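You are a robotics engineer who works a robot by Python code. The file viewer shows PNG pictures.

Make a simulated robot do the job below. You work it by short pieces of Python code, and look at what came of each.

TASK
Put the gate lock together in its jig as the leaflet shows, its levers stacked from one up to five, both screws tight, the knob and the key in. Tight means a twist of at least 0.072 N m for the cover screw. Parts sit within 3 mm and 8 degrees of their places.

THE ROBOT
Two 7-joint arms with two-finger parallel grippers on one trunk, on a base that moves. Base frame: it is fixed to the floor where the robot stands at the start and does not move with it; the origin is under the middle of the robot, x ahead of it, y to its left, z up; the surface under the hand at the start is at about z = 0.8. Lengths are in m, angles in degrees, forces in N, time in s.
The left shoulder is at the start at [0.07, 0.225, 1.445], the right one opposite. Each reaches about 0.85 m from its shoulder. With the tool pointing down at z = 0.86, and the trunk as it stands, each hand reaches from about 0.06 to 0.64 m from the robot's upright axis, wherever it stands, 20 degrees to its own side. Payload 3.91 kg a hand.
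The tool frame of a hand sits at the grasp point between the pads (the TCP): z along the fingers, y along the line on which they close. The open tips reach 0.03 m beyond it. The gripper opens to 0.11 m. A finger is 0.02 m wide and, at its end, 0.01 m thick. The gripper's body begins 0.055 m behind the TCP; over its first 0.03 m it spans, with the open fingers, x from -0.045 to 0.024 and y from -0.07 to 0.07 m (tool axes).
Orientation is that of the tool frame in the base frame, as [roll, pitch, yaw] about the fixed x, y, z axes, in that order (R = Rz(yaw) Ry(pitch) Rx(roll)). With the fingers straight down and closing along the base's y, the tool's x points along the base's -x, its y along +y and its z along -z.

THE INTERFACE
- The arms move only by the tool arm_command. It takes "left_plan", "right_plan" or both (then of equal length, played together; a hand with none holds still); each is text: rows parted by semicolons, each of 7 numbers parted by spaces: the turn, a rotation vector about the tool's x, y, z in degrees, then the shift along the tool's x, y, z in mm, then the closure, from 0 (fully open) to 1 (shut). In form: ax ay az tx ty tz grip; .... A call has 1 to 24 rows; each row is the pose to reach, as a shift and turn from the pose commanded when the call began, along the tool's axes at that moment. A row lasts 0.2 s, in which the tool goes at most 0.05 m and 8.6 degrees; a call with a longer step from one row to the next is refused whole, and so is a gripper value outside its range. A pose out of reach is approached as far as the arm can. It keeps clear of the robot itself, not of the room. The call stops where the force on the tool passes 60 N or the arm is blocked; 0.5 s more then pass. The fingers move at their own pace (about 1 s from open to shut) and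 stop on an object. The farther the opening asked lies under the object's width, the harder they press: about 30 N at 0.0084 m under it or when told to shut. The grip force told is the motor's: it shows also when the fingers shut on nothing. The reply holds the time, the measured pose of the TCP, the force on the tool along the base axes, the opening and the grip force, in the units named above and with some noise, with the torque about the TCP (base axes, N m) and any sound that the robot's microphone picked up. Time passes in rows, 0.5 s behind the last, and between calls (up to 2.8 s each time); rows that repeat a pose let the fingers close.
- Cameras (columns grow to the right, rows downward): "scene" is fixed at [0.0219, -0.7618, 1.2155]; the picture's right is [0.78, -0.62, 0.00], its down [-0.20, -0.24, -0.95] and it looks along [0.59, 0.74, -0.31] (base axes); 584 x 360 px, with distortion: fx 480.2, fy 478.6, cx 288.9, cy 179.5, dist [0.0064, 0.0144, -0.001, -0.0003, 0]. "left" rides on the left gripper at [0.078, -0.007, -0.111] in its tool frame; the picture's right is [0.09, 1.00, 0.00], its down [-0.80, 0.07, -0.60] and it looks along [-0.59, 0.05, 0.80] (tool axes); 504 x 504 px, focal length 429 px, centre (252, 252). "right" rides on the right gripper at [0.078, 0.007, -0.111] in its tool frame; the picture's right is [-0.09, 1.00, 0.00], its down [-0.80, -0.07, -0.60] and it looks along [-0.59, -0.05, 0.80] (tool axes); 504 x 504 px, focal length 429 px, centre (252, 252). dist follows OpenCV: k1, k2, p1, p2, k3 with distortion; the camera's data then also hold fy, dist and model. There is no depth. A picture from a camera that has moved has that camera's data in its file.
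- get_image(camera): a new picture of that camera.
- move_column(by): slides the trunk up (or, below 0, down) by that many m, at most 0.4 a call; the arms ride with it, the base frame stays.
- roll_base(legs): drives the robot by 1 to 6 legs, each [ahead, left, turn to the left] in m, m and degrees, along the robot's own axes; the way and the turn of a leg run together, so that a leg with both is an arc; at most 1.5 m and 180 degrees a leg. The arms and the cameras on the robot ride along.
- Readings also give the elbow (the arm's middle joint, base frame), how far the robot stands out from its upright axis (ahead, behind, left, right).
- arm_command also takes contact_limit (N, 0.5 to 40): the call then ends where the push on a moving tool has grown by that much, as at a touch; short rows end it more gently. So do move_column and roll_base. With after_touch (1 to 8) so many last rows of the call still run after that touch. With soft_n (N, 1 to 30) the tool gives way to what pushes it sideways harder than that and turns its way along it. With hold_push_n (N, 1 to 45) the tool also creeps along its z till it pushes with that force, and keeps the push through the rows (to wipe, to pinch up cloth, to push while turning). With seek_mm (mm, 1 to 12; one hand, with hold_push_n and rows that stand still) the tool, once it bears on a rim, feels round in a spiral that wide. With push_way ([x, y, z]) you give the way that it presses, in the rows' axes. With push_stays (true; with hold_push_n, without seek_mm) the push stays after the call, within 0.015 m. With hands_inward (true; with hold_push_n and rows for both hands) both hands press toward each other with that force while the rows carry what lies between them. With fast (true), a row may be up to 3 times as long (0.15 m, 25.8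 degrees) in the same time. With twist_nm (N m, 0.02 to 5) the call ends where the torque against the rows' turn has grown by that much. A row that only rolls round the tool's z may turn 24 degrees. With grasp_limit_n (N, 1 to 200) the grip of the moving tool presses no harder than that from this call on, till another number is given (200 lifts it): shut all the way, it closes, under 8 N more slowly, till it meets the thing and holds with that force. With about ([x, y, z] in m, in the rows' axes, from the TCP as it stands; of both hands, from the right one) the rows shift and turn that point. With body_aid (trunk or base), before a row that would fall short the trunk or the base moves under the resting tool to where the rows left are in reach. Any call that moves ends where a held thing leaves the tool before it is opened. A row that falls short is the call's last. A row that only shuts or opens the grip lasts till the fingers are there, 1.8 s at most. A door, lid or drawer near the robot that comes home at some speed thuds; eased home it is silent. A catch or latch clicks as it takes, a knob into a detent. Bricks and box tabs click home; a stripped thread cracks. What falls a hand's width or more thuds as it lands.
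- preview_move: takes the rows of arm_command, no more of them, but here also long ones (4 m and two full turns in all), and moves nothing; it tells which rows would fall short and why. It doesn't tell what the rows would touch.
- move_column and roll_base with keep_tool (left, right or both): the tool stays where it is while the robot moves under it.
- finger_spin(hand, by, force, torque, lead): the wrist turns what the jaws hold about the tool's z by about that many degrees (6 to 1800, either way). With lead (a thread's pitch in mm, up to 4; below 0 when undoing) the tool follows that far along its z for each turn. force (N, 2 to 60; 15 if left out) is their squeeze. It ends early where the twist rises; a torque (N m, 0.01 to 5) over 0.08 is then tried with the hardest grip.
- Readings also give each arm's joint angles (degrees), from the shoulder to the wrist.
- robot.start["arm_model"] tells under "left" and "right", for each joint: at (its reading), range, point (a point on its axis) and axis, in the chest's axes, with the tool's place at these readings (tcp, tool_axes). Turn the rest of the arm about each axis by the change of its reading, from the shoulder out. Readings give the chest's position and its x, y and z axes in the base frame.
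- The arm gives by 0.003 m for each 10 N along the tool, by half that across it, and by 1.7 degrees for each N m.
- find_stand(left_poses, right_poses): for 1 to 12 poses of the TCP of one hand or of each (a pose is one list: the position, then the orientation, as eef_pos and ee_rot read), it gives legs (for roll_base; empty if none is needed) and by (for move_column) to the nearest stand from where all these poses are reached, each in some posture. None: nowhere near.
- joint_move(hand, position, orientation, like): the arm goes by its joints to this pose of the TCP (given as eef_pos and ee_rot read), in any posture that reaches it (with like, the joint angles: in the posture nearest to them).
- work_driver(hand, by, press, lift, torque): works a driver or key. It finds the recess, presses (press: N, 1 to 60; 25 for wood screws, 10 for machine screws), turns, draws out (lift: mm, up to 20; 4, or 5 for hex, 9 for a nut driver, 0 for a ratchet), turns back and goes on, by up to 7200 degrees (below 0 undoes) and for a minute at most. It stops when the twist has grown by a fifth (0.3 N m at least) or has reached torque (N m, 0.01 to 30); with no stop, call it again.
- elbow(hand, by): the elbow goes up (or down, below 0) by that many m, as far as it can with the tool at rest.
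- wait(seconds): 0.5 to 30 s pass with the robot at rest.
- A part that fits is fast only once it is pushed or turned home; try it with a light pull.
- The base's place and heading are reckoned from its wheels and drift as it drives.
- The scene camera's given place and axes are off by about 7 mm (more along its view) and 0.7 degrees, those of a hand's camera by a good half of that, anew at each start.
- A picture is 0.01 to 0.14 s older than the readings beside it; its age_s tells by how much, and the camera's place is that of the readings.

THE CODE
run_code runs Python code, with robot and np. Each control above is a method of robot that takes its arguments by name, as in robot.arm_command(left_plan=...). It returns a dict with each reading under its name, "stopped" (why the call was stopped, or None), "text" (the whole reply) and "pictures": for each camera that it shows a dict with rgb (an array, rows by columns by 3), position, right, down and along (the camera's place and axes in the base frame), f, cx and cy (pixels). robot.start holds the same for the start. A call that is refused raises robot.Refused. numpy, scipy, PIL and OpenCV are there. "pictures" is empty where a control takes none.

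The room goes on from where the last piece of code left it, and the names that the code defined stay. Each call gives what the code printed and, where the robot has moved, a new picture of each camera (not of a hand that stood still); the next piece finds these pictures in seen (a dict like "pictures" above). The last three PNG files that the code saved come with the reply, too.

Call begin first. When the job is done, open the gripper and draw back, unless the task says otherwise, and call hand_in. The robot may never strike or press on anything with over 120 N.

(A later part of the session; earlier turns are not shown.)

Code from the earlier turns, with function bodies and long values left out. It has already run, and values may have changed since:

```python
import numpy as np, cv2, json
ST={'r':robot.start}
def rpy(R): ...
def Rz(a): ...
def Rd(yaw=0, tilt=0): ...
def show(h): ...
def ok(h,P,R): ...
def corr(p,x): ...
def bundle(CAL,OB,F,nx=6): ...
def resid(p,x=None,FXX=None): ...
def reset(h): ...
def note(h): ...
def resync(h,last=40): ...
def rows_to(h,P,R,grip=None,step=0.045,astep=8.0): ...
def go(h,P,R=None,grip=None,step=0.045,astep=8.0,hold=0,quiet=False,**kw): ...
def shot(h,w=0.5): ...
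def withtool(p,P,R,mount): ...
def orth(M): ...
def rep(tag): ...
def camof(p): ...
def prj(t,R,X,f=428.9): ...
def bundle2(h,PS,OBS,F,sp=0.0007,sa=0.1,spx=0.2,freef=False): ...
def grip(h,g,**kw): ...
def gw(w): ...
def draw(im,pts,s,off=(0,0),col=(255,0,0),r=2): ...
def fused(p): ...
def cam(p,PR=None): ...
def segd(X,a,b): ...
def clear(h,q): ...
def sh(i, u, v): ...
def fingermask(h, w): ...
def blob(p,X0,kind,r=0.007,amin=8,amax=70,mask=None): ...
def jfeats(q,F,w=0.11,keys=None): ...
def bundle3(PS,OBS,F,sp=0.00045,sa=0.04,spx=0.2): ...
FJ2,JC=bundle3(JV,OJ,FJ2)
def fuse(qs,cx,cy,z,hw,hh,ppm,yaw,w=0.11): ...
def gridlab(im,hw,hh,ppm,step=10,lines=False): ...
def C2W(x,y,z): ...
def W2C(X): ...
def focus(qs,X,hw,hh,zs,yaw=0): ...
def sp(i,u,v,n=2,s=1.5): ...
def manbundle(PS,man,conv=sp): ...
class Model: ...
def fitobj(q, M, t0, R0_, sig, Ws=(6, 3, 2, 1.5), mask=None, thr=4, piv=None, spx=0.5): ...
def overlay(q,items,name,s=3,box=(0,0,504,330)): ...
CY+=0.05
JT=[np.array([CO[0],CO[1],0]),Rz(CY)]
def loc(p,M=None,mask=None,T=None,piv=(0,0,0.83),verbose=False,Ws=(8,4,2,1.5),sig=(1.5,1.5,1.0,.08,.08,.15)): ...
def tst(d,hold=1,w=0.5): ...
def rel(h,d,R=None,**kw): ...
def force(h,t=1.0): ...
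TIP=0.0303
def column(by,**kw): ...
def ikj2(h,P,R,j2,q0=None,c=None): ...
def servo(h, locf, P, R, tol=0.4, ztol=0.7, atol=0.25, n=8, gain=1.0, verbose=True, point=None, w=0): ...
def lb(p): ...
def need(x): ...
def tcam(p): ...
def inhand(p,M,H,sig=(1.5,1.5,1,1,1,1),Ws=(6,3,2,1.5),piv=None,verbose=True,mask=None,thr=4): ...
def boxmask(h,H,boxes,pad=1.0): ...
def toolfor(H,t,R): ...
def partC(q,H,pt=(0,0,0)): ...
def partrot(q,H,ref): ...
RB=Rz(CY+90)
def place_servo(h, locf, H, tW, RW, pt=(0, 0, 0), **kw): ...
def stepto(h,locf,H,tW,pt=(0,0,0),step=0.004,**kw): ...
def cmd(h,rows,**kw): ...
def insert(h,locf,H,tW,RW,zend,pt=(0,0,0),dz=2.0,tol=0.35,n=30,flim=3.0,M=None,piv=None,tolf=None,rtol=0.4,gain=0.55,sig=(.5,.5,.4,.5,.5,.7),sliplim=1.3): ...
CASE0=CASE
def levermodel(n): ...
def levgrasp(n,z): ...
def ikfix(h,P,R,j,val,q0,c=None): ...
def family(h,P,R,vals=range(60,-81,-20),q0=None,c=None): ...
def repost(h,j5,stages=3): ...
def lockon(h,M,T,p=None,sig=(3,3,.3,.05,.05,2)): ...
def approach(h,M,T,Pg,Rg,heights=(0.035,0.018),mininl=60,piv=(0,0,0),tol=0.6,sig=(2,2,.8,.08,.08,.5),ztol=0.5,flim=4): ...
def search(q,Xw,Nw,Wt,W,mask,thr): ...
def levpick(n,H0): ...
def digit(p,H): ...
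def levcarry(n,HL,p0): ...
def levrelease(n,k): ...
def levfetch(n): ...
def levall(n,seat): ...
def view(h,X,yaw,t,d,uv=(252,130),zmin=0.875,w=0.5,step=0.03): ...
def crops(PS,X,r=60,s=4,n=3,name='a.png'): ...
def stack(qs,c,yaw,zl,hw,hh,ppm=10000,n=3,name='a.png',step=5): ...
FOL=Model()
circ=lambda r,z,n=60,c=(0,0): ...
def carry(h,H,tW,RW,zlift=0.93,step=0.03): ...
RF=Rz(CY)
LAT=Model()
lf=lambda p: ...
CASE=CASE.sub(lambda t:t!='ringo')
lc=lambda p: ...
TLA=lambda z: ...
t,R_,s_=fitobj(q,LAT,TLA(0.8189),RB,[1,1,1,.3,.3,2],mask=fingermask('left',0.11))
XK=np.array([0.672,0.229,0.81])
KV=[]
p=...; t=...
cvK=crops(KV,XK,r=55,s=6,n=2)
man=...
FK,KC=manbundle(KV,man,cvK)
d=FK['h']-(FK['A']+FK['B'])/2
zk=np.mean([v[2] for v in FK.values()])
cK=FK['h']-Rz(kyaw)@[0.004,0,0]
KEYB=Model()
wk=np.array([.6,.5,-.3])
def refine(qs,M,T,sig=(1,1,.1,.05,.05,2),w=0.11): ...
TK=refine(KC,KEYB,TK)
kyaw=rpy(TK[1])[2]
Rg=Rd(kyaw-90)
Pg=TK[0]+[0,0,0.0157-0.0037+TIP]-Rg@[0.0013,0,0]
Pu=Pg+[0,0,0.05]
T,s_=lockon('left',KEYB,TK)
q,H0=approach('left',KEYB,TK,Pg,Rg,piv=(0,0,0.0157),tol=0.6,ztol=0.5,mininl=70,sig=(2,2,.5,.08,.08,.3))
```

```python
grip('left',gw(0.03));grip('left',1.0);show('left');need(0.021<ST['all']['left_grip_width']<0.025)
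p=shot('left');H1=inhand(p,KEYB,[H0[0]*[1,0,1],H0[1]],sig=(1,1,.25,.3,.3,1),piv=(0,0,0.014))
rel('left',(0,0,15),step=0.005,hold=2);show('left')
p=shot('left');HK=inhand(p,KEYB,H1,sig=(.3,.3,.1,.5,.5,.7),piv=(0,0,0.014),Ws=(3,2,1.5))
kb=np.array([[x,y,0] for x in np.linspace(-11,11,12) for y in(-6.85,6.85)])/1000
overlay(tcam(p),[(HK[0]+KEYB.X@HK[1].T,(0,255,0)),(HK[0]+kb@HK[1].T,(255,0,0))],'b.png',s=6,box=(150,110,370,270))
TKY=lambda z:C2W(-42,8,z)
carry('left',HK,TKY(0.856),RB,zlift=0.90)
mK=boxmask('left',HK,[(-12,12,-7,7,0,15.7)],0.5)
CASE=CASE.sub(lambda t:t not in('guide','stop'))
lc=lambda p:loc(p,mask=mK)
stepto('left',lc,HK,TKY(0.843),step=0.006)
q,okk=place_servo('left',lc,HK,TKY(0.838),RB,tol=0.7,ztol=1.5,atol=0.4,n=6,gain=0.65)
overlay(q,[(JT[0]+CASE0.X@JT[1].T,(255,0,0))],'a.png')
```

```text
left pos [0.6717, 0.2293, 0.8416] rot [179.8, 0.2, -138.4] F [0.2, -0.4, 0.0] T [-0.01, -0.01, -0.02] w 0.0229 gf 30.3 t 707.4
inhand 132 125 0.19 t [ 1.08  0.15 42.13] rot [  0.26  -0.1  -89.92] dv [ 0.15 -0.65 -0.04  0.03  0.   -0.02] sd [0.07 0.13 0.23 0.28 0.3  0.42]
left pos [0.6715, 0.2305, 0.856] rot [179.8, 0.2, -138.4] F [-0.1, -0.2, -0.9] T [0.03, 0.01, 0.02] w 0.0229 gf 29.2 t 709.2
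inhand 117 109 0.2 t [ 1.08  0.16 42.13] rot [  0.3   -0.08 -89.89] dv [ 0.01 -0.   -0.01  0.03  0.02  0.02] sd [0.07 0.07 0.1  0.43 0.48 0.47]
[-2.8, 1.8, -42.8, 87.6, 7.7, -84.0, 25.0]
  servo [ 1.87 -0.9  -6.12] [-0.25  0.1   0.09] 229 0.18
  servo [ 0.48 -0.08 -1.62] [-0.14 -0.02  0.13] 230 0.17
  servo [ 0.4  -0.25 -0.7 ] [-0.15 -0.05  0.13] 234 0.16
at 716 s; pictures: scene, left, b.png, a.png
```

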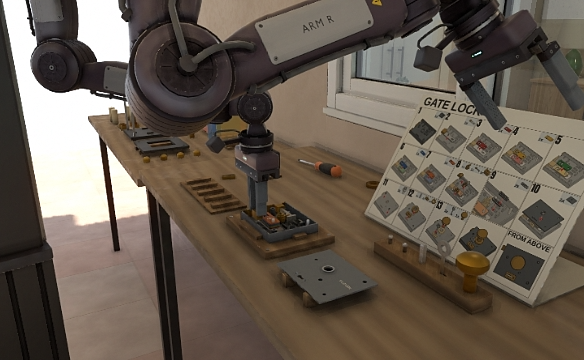

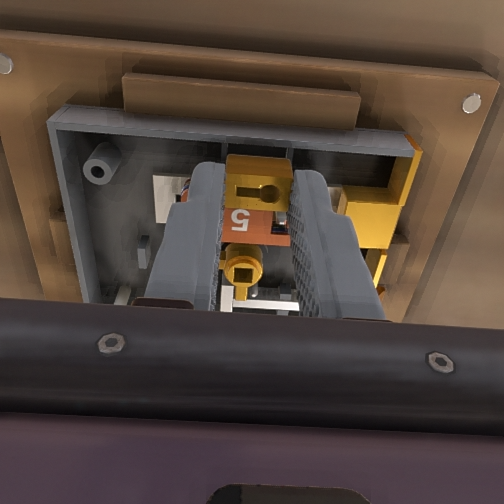

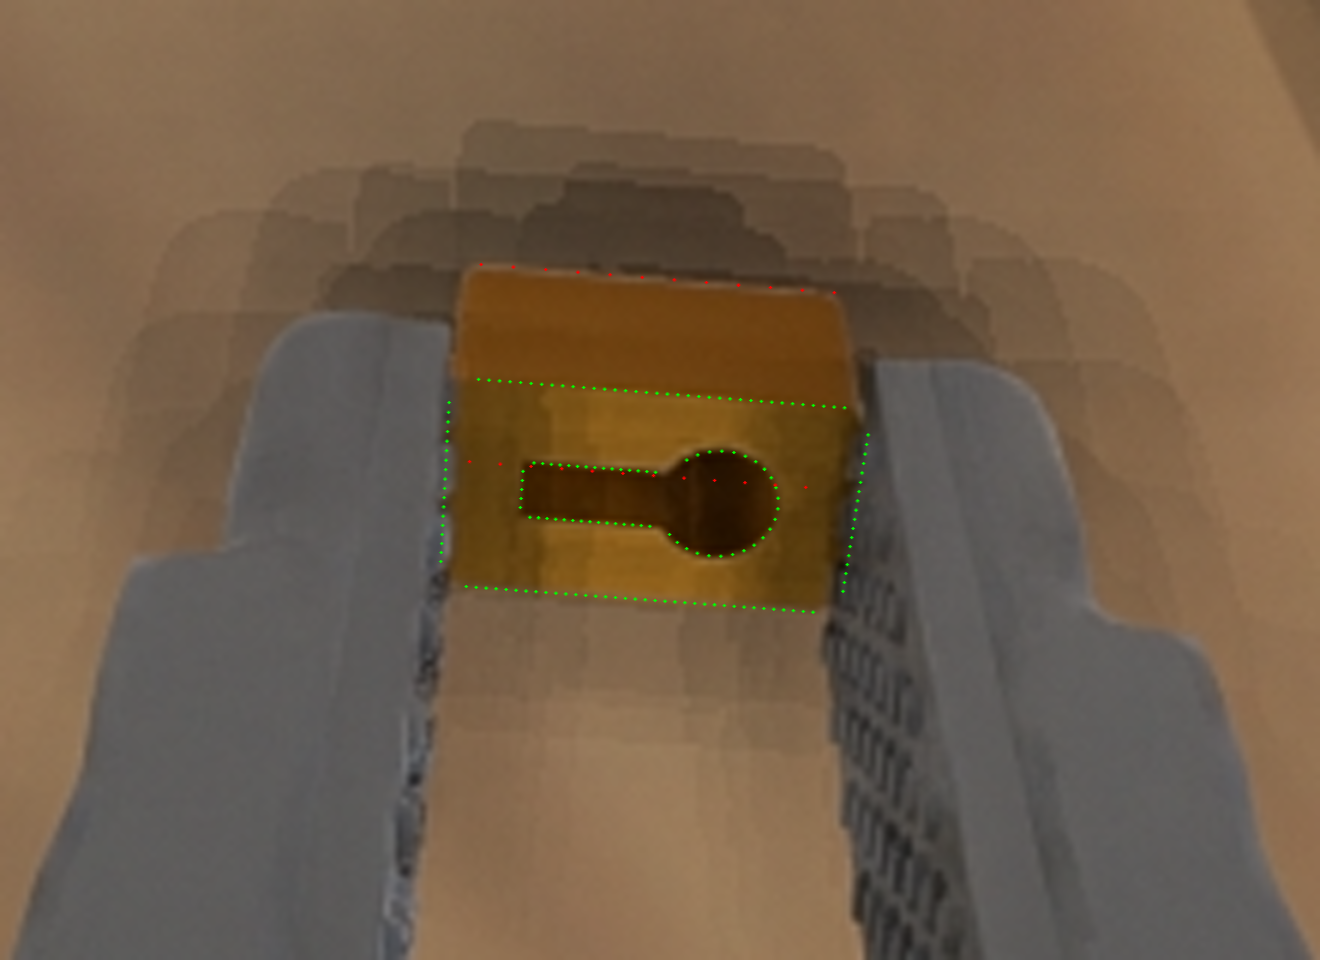

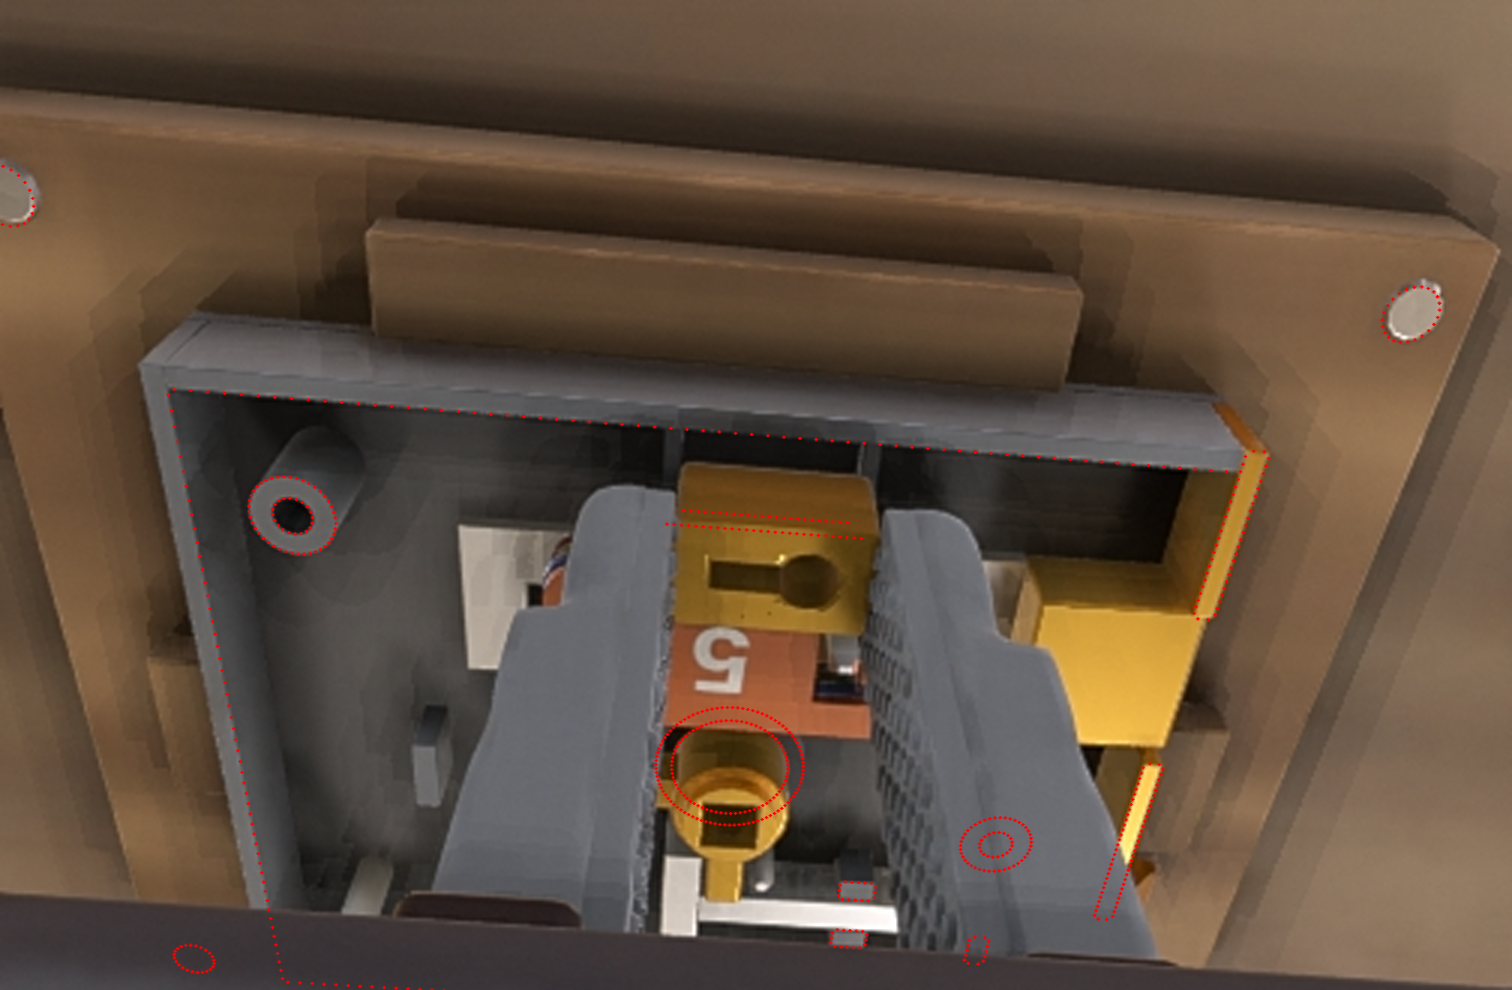

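```python
CASE=CASE.sub(lambda t:t[0]!='s')
q,why=insert('left',lc,HK,TKY(0),RB,0.8200,dz=2,tolf=lambda z:1.0 if z>0.8265 else 0.35 if z>0.8218 else 0.7,flim=2.5,n=40,M=KEYB,piv=(0,0,0.014),sig=(.3,.3,.2,1.5,.5,.5),rtol=0.45,gain=0.5);print(why,partC(q,HK))
```

```text
z 0.8388 e [ 0.47 -0.2 ] rv [-0.16 -0.06  0.14] F [-0.2  0.7 -0.4] slip [0.1 0.1 0. ]
  z 0.8379 e [ 0.06 -0.19] rv [-0.23  0.02  0.11] F [-0.3 -0.1 -0. ] slip [0.1 0.1 0. ]
  z 0.8359 e [0.22 0.66] rv [-0.23  0.02  0.11] F [ 0.4 -0.2 -0.4] slip [0.1 0.1 0. ]
  z 0.8326 e [-0.82  0.3 ] rv [-0.21 -0.    0.11] F [ 0.3 -0.1 -0.5] slip [0.1 0.1 0. ]
  z 0.8316 e [-0.08 -0.23] rv [-0.22  0.05  0.12] F [ 0.1  0.3 -0.3] slip [0.1 0.  0. ]
  z 0.8296 e [ 0.4  -0.75] rv [-0.19  0.01  0.12] F [ 0.4  0.2 -0.3] slip [ 0. -0.  0.]
  z 0.8278 e [ 0.07 -0.79] rv [-0.21  0.    0.11] F [-0.   0.  -0.7] slip [ 0. -0.  0.]
  z 0.8263 e [0.7  0.33] rv [-0.18 -0.02  0.12] F [ 0.3  0.1 -0.3] slip [-0.2  0.1  0. ]
  z 0.8262 e [0.12 0.52] rv [-0.18 -0.02  0.12] F [ 0.1  0.2 -0.3] slip [-0.   0.2  0. ]
  z 0.8252 e [-0.    0.46] rv [-0.2  -0.02  0.1 ] F [ 0.3  0.3 -0.4] slip [-0.2  0.1 -0. ]
  z 0.8252 e [0.03 0.5 ] rv [-0.2  -0.03  0.11] F [ 0.1  0.2 -0.3] slip [-0.2  0.1 -0. ]
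  z 0.8252 e [0.03 0.47] rv [-0.21 -0.02  0.11] F [ 0.1 -0.  -0.4] slip [-0.2  0.1  0. ]
  z 0.8252 e [-0.62 -0.4 ] rv [-0.25  0.01  0.11] F [ 0.2  0.2 -0.7] slip [0.  0.2 0. ]
  z 0.8252 e [-0.6  -0.44] rv [-0.25  0.01  0.11] F [ 0.1  0.1 -0.2] slip [-0.   0.1  0. ]
  z 0.8252 e [ 0.69 -0.14] rv [-0.19 -0.03  0.12] F [-0.  -0.2 -0.6] slip [-0.1  0.1  0. ]
  z 0.8252 e [ 0.66 -0.09] rv [-0.19 -0.03  0.13] F [ 0.   0.3 -0.4] slip [-0.2  0.1  0. ]
  z 0.8253 e [ 0.06 -0.98] rv [-0.2  -0.05  0.12] F [-0.2  0.  -0.2] slip [-0.2  0.2  0. ]
  z 0.8243 e [-0.52  0.3 ] rv [-0.21 -0.01  0.11] F [-0.3  0.2 -0.2] slip [-0.2  0.1  0. ]
  z 0.8243 e [-0.47  0.31] rv [-0.21 -0.02  0.1 ] F [-0.4 -0.3 -0.5] slip [-0.2  0.1 -0. ]
  z 0.8253 e [ 0.32 -0.23] rv [-0.21  0.02  0.11] F [-0.1  0.1  0.1] slip [-0.2  0.1 -0. ]
  z 0.8252 e [-0.21  0.95] rv [-0.18  0.04  0.12] F [ 0.1  0.2 -0. ] slip [-0.2  0.1  0. ]
  z 0.8252 e [ 0.07 -0.4 ] rv [-0.24 -0.05  0.1 ] F [-0.2  0.6 -0.2] slip [-0.2  0.1  0. ]
  z 0.8251 e [ 0.05 -0.47] rv [-0.24 -0.05  0.1 ] F [ 0.4 -0.1 -0.3] slip [-0.2  0.2  0. ]
  z 0.8252 e [ 0.03 -0.45] rv [-0.24 -0.05  0.1 ] F [ 0.1  0.  -0.5] slip [-0.2  0.1 -0. ]
  z 0.8252 e [ 0.04 -0.45] rv [-0.24 -0.05  0.1 ] F [-0.1 -0.2 -0.5] slip [-0.2  0.1  0. ]
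  z 0.8252 e [-0.51  0.77] rv [-0.18 -0.    0.12] F [ 0.2  0.1 -0.2] slip [-0.   0.2  0. ]
  z 0.8252 e [0.26 0.33] rv [-0.21  0.    0.11] F [ 0.4 -0.3 -0.2] slip [-0.2  0.1 -0. ]
  z 0.8252 e [0.2  0.33] rv [-0.21  0.01  0.11] F [-0.2  0.  -0.2] slip [-0.2  0.1 -0. ]
  z 0.8253 e [ 0.83 -0.2 ] rv [-0.25  0.    0.09] F [ 0.1  0.1 -0.5] slip [-0.1  0.2  0. ]
  z 0.8255 e [ 0.73 -0.09] rv [-0.23  0.01  0.09] F [ 0.  -0.1 -0.3] slip [-0.2  0.1 -0. ]
  z 0.8254 e [-0.29  0.34] rv [-0.25 -0.03  0.1 ] F [-0.2 -0.1 -0.2] slip [-0.1  0.1  0. ]
  z 0.8254 e [-0.27  0.35] rv [-0.25 -0.03  0.1 ] F [ 0.3 -0.  -0.4] slip [-0.1  0.1  0. ]
  z 0.8254 e [-0.26  0.34] rv [-0.25 -0.03  0.1 ] F [ 0.4  0.2 -0.6] slip [-0.1  0.1  0. ]
  z 0.8254 e [ 0.02 -1.06] rv [-0.2   0.    0.11] F [ 0.1 -0.4 -0.3] slip [-0.2  0.2  0. ]
  z 0.8242 e [ 0.04 -1.22] rv [-0.23 -0.    0.1 ] F [ 0.1  0.1 -0.2] slip [-0.2  0.1  0. ]
  z 0.8254 e [-0.23 -1.22] rv [-0.25 -0.01  0.1 ] F [-0.1  0.  -0.3] slip [-0.1  0.1  0. ]
  z 0.8254 e [-0.79  0.05] rv [-0.2   0.08  0.11] F [ 0.   0.2 -0.1] slip [0.1 0.1 0. ]
  z 0.8254 e [-0.39  0.86] rv [-0.21 -0.04  0.12] F [-0.2  0.3 -0.2] slip [-0.   0.1  0. ]
  z 0.8254 e [-0.35  0.89] rv [-0.21 -0.04  0.12] F [ 0.  -0.  -0.2] slip [-0.1  0.1  0. ]
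  z 0.8255 e [0.71 0.17] rv [-0.24  0.01  0.1 ] F [ 0.  -0.2 -0.3] slip [-0.2  0.1 -0. ]
n [-42.7138   7.8332   0.8255]
at 759 s; pictures: scene, left
```

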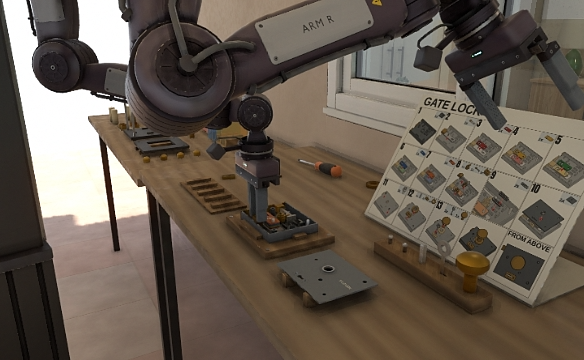

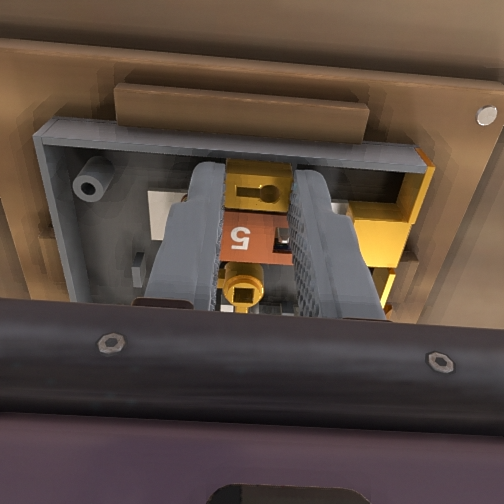

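```python
def settle(h,locf,H,tW,RW,zin,zend,pt=(0,0,0),push=2.5,n=25,gain=0.6,M=None,piv=None,sig=(.3,.3,.3,1.5,1.5,.7),sliplim=1.0,dz=1.0):
    # go down with a light push, steering sideways, till the part is below zin; then on to zend
    ptool=H[0]+H[1]@(np.array(pt)/1000);F0=None
    for i in range(n):
        p=shot(h,0);q=locf(p);need(q['st']['inl']>30)
        slip=np.zeros(3)
        if M is not None:
            Hn=inhand(p,M,H,sig=sig,piv=piv,Ws=(3,2,1.5),verbose=False);slip=(Hn[0]+Hn[1]@(np.array(pt)/1000)-ptool)*1000
        X=q['P']+q['R']@ptool;e=(np.array(tW)-X)*1000
        F_=np.array(ST['all'].get(h+'_mean force',ST['all'][h+'_wrist_force']))
        print('  z %.4f e'%X[2],np.round(Rz(-CY)@np.r_[e[:2],0],2)[:2],'F',np.round(F_,1),'slip',np.round(slip,1))
        if np.abs(slip).max()>sliplim: return q,'slip'
        if X[2]<zend+0.0003: return q,'end'
        if X[2]<zin and F_[2]>push*0.6: return q,'seated'
        d=np.r_[e[:2]*gain,0.]
        if F_[2]<push*0.5: d[2]=-min(dz,(X[2]-zend)*1000+0.2)
        elif F_[2]>push*1.8: d[2]=0.5
        r=rel(h,d,hold=3,step=0.001,contact_limit=8)
        if r['stopped']: return q,'touch'
    return q,'n'
q,why=settle('left',lc,HK,TKY(0),RB,0.8212,0.8200,M=KEYB,piv=(0,0,0.014));print(why,partC(q,HK))
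```

```text
z 0.8255 e [0.68 0.16] F [ 0.1  0.  -0.3] slip [-0.2  0.1 -0. ]
  z 0.8234 e [-0.14 -0.97] F [ 0.1 -0.2 -0.2] slip [-0.2  0.1  0. ]
  z 0.8225 e [ 0.14 -0.01] F [ 0.3 -0.  -0.5] slip [-0.3  0.1 -0. ]
  z 0.8215 e [ 0.03 -0.16] F [ 0.2  0.4 -0.4] slip [-0.2  0.1  0. ]
  z 0.8215 e [ 0.09 -0.1 ] F [-0.3 -0.2 -0.5] slip [-0.2  0.1 -0. ]
  z 0.8206 e [-0.1  -0.17] F [ 0.   0.1 -0.6] slip [-0.2  0.1  0. ]
  z 0.8197 e [0.25 0.21] F [0.6 1.6 0.5] slip [-0.2  0.1  0. ]
end [-42.2493   7.7865   0.8197]
at 766 s; pictures: scene, left
```

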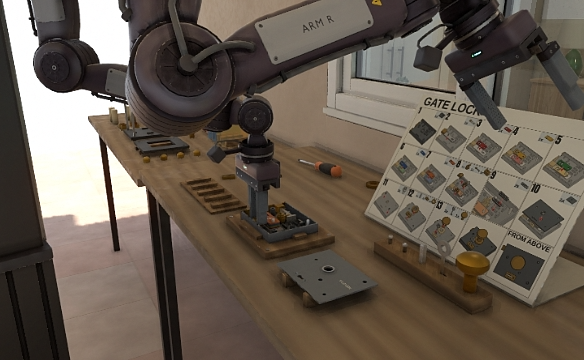

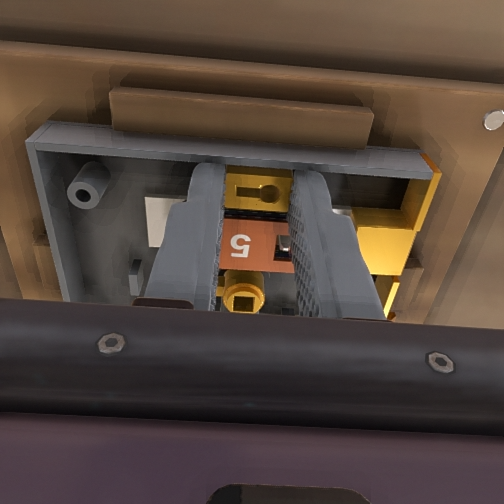

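```python
grip('left',gw(0.028));rel('left',(0,0,20),step=0.003,hold=0,contact_limit=4);rel('left',(0,0,8),step=0.01)
go('left',C2W(0,5,0.895),Rd(CY-90),grip=0.0,step=0.015,hold=3,quiet=True)
p=shot('left');q=loc(p,verbose=True)
def chk(q,M,t,R,sig,name,w=0.11,col=(0,255,0)):
    t,R_,s_=fitobj(q,M,t,R,sig,mask=fingermask(q['h'],w));print(name,s_['n'],s_['inl'],s_['rms'],np.round(s_['v'],2),W2C(t));return (t+M.X@R_.T,col)
it=[chk(q,KEYB,TKY(0.8189),RB,[.5,.5,1,.5,.5,2],'keyway'),chk(q,FOL,C2W(10,6,0.8189),RF,[.5,.5,.3,.3,.3,4],'follower'),chk(q,LAT,TLA(0.8188),RB,[1,1,.5,.3,.3,2],'latch')]
overlay(q,it,'b.png')
rel('left',(0,0,15),step=0.015)
XS=np.array([0.79,0.29,0.81])
SV=[]
for yaw,t,d in [(-100,5,0.2),(-55,8,0.195),(-10,8,0.195),(35,8,0.195),(80,5,0.2)]:
    p=view('left',XS,yaw,t,d)
    if p: SV.append(p);print(yaw,t,p['tp'],p['q'])
cvS=crops(SV,XS,r=86,s=3,n=3)
```

```text
loc 305 296 0.19 [ 0.6  -0.15 -0.61  0.09 -0.01  0.03] [0.03 0.06 0.09 0.06 0.07 0.04]
keyway 167 163 0.18 [-0.01  0.25 -0.25 -0.06 -0.18 -0.05] [-42.246    7.9908   0.8186]
follower 122 120 0.21 [-0.4   0.21 -0.09 -0.01  0.03  0.56] [9.6007 6.2056 0.8188]
latch 227 217 0.18 [ 0.27  0.52 -0.23 -0.05 -0.06 -0.09] [35.6253 54.5683  0.8186]
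-100 5 [0.7901 0.2875 0.889 ] [45.1, 12.3, -5.8, 19.8, -37.5, -60.6, -71.1]
-55 8 [0.7901 0.2926 0.8834] [34.5, 10.2, 5.5, 35.0, -29.2, -63.9, -38.0]
-10 8 [0.7897 0.2921 0.8834] [27.9, 4.6, 8.0, 46.1, -7.7, -66.6, -11.9]
35 8 [0.7886 0.2912 0.8827] [29.5, -0.1, 6.7, 44.5, 17.9, -65.7, 12.1]
80 5 [0.7884 0.2912 0.8864] [40.2, -2.9, 13.3, 29.7, 35.7, -62.6, 38.6]
at 787 s; pictures: scene, left, b.png, a.png
```

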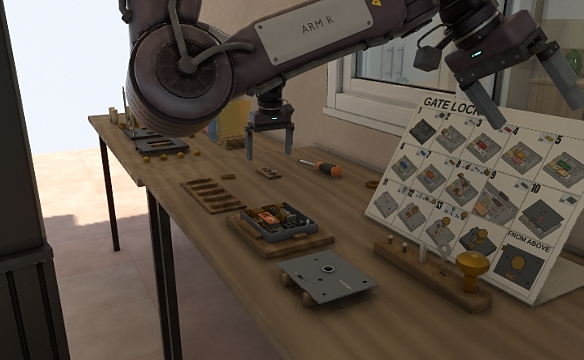

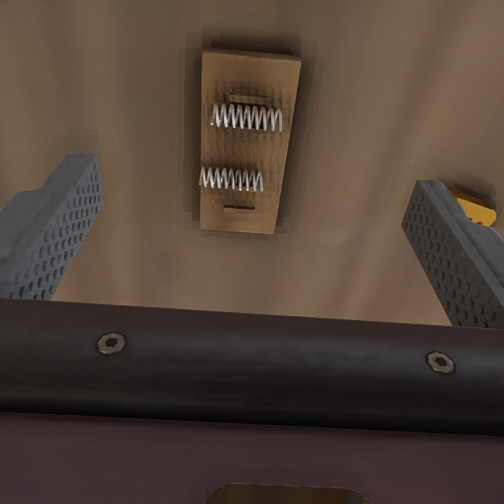

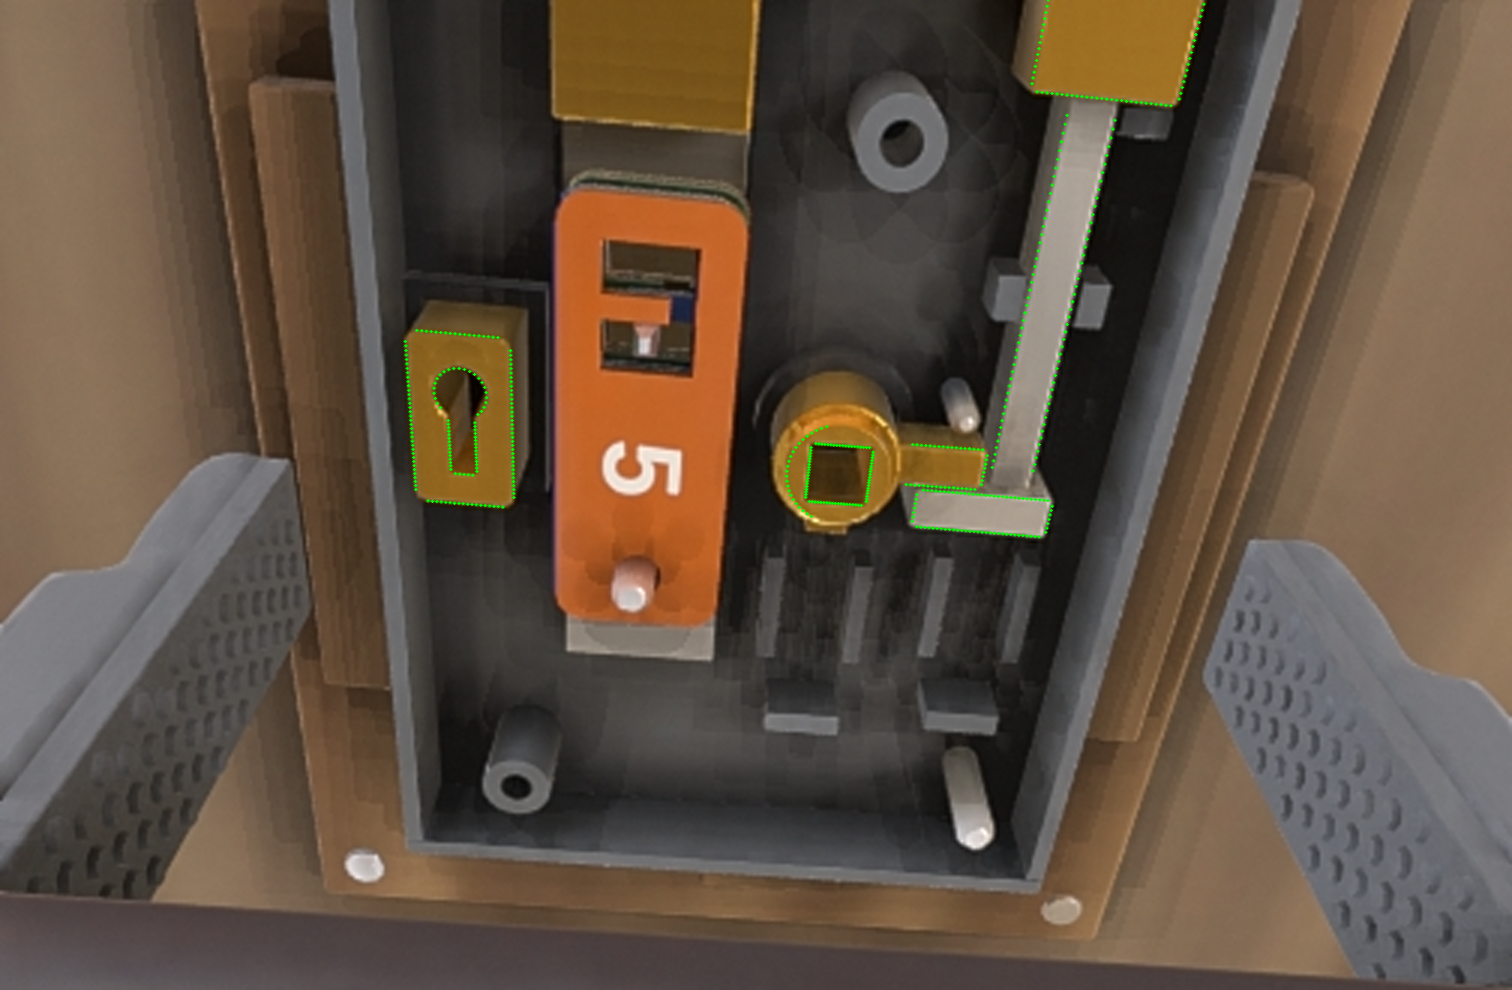

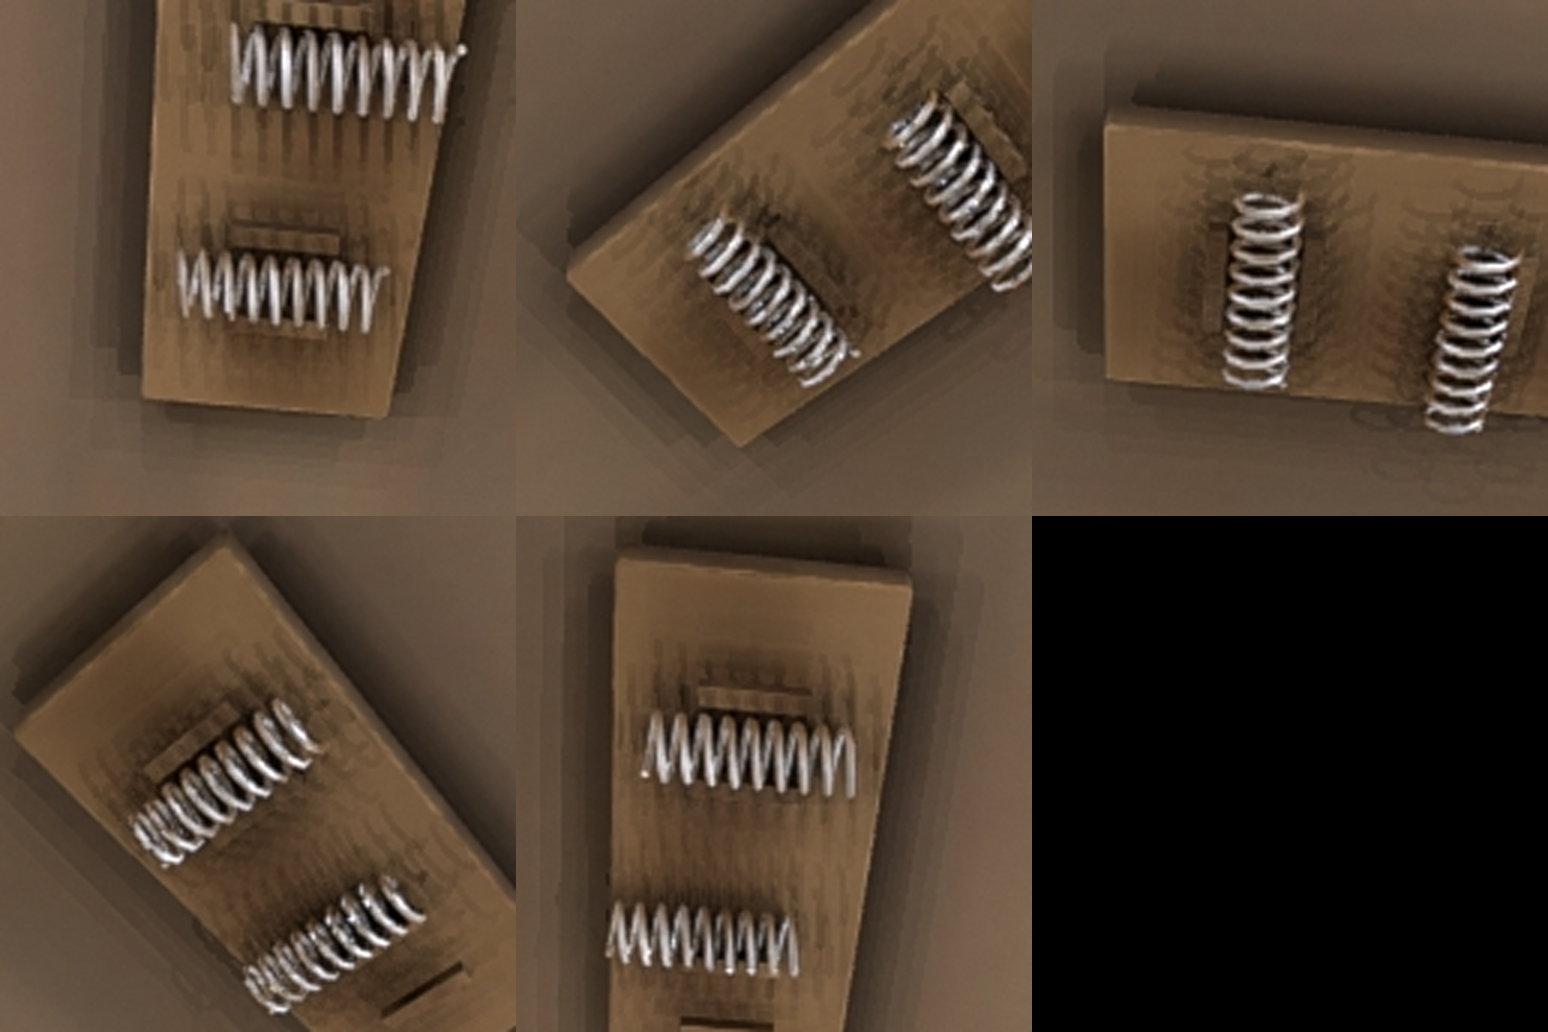

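```python
man={'f':[(143,398),(567,272),(1106,124),(226,545),(912,586)],'b':[(388,417),(741,446),(1106,378),(14,733),(618,561)],'w':[(385,270),(856,353),None,None,(645,773)]}
FS,SC=manbundle(SV,man,cvS);print(FS)
d=FS['b']-FS['f'];syaw=np.degrees(np.arctan2(d[1],d[0]));print(syaw,np.linalg.norm(d))
cS=(FS['b']+FS['f'])/2+Rz(syaw)@[0,0.04,0]
zb=(FS['b'][2]+FS['f'][2])/2
stack(SC,cS,syaw,[zb,zb+0.002,zb+0.005,zb+0.010],0.04,0.025,10000,n=2)
stack(JC,C2W(23,-22,0),CY,[0.8243,0.8295],0.026,0.026,15000,n=2,name='b.png',step=2)
```

```text
px 0.32095133206186754 pose corr [0.1826 0.2699 0.1293] [0.003  0.0019 0.0039]
{'f': array([0.7695, 0.267 , 0.807 ]), 'b': array([0.8083, 0.2601, 0.8074]), 'w': array([0.8083, 0.2874, 0.8125])}
-10.134386020732121 0.03940316375771011
at 787 s; pictures: a.png, b.png
```

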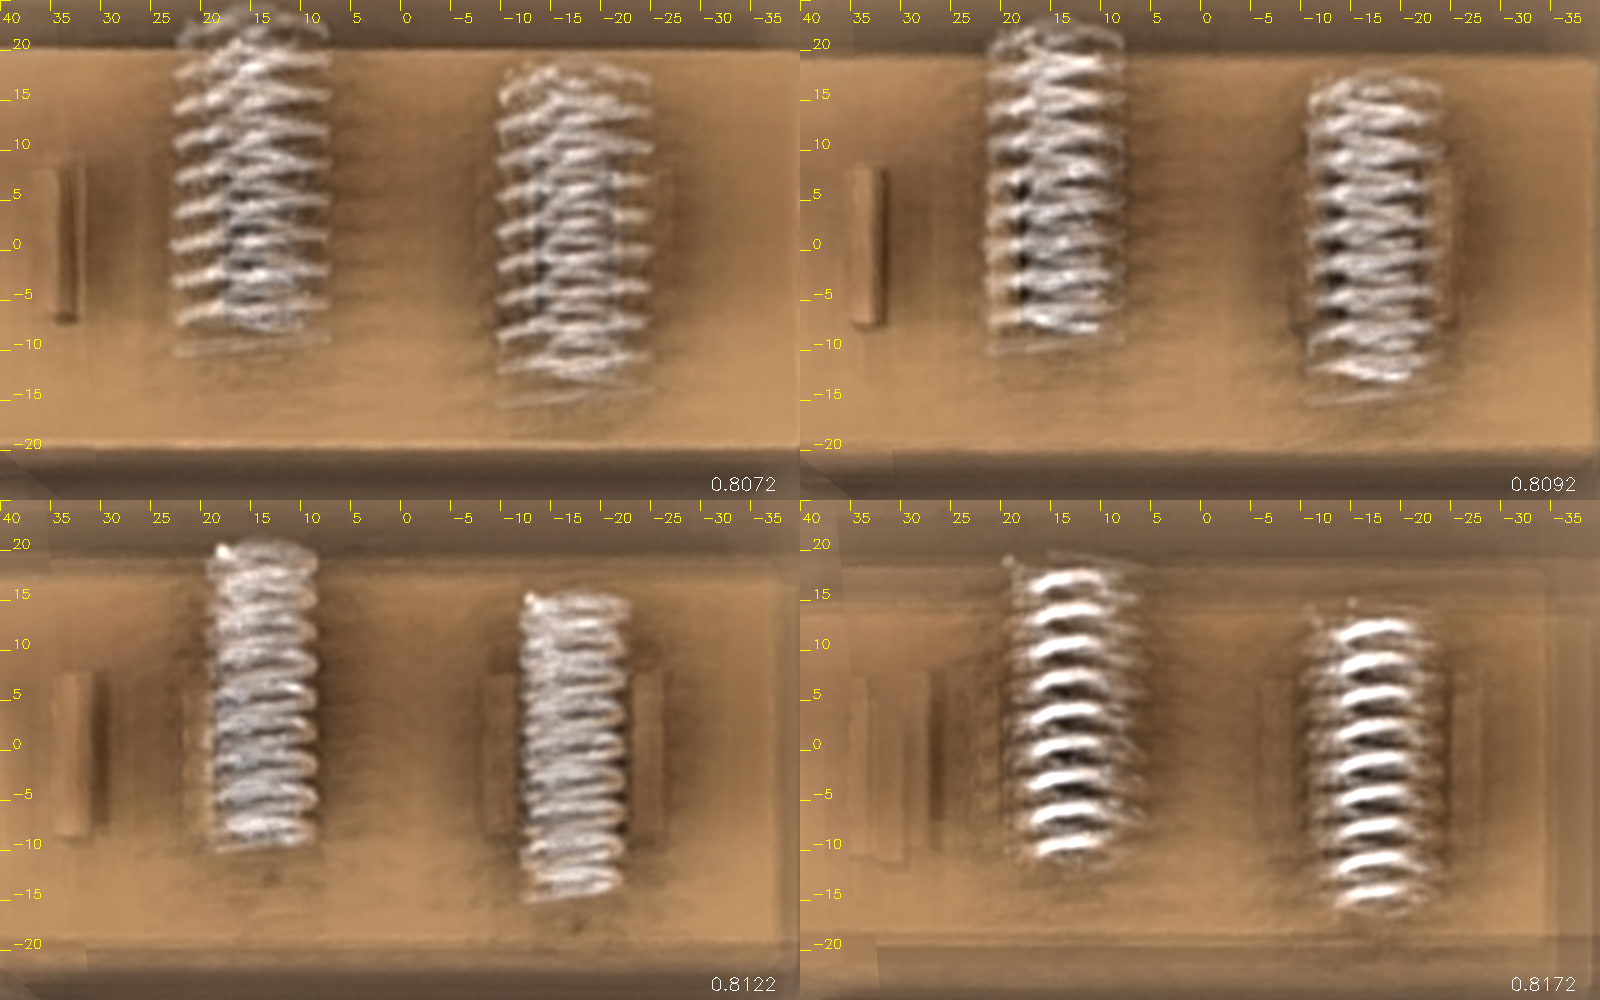

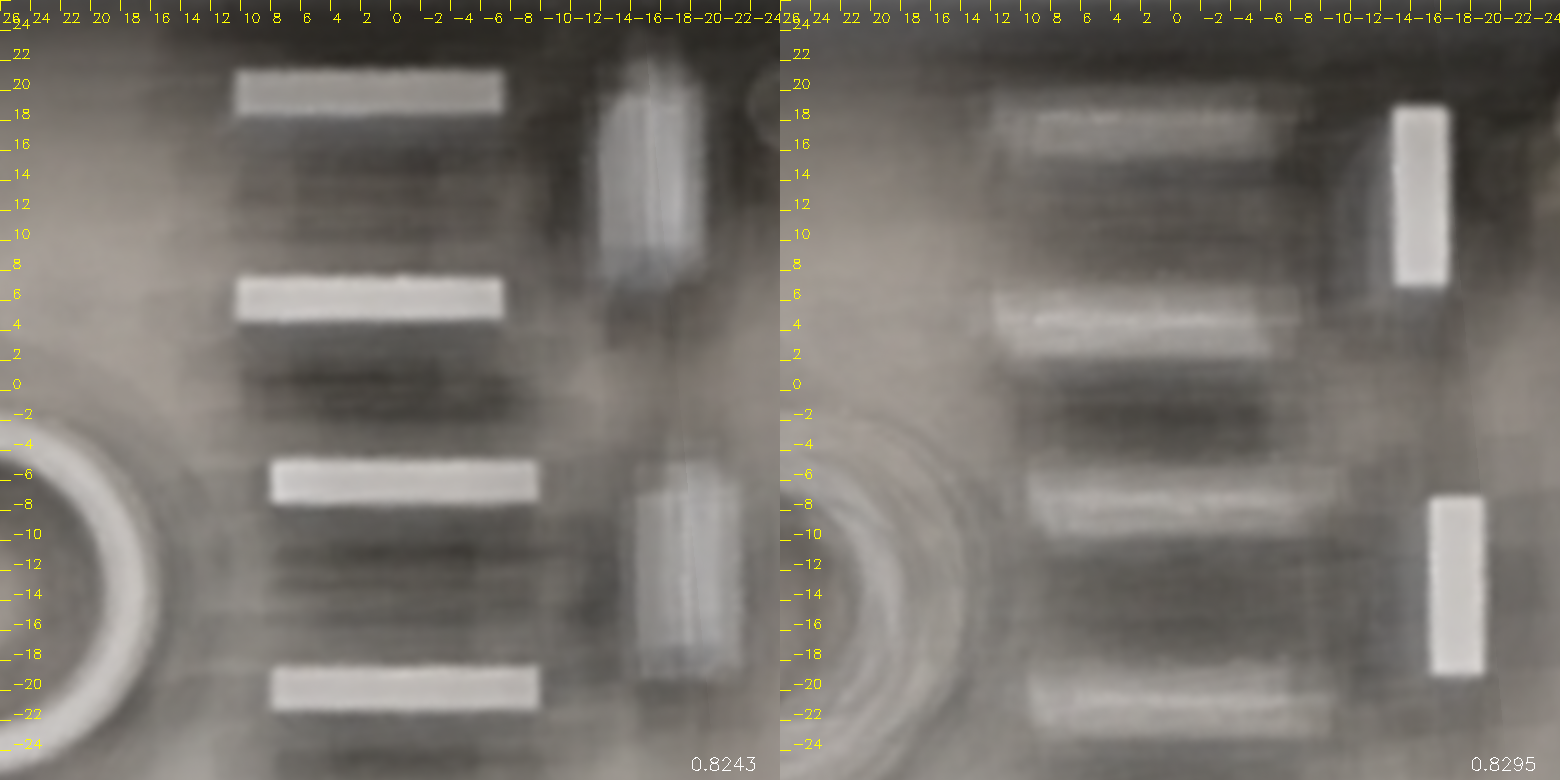

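```python
go('left',[0.76,0.29,0.91],Rd(20,0),quiet=True,step=0.02)
column(-0.075,keep_tool='left')
BRD=Model();wbd=np.array([.6,.4,0])
BRD.seg((-19.7,-38,0),(-19.7,45,0),(1,0,0),wbd,'f').seg((19.8,-38,0),(19.8,-26,0),(-1,0,0),wbd,'b').seg((19.8,-9,0),(19.8,5,0),(-1,0,0),wbd,'b').seg((19.8,23,0),(19.8,45,0),(-1,0,0),wbd,'b')
BRD.seg((-18,-40,0),(18,-40,0),(0,1,0),wbd,'r',0.6)
BRD.done()
TS=[np.r_[cS[:2],zb],Rz(syaw)]
def SPW(x,y,z): return TS[0]+TS[1]@np.array([x,y,z])/1000
S1=SPW(0.25,-17.5,5);S2=SPW(5.35,13.7,5)
Rg=Rd(syaw-0.5)
Pg=S1+[0,0,TIP-0.0016];Pu=Pg+[0,0,0.05]
need(ok('left',Pu,Rg));go('left',Pu,Rg,grip=gw(0.02),hold=3,step=0.02);need(ok('left',Pg,Rg));print(ST['all']['left_joint angles'])
p=shot('left');q=loc(p,BRD,T=TS,piv=(0,0,0),sig=(2,2,.5,.08,.08,.3),verbose=True)
def springpts(c,yaw): return np.concatenate([c+(Rz(yaw)@np.array([[x+0*a,5*np.cos(a),5*np.sin(a)] for a in np.linspace(0,6.28,30)]).T).T/1000 for x in(-15.4,15.4)])
overlay(q,[(TS[0]+BRD.X@TS[1].T,(0,255,0)),(springpts(S1,syaw),(255,0,0)),(springpts(S2,syaw),(255,0,0))],'a.png',s=4,box=(130,20,500,300))
```

```text
None [0.1983, -0.0013, 1.3683] [-0.863, 0.077]
left pos [0.7929, 0.2862, 0.8917] rot [-179.9, 0.2, 169.1] F [0.0, 0.0, -0.1] T [0.0, 0.02, 0.03] w 0.02 gf 0.0 t 792.2
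[30.2, 3.1, 5.7, 56.9, 2.1, -87.1, -19.5]
loc 158 142 0.26 [ 0.12  0.4   0.52  0.01 -0.02 -0.13] [0.14 0.07 0.44 0.08 0.08 0.1 ]
at 793 s; pictures: scene, right, left, a.png
```

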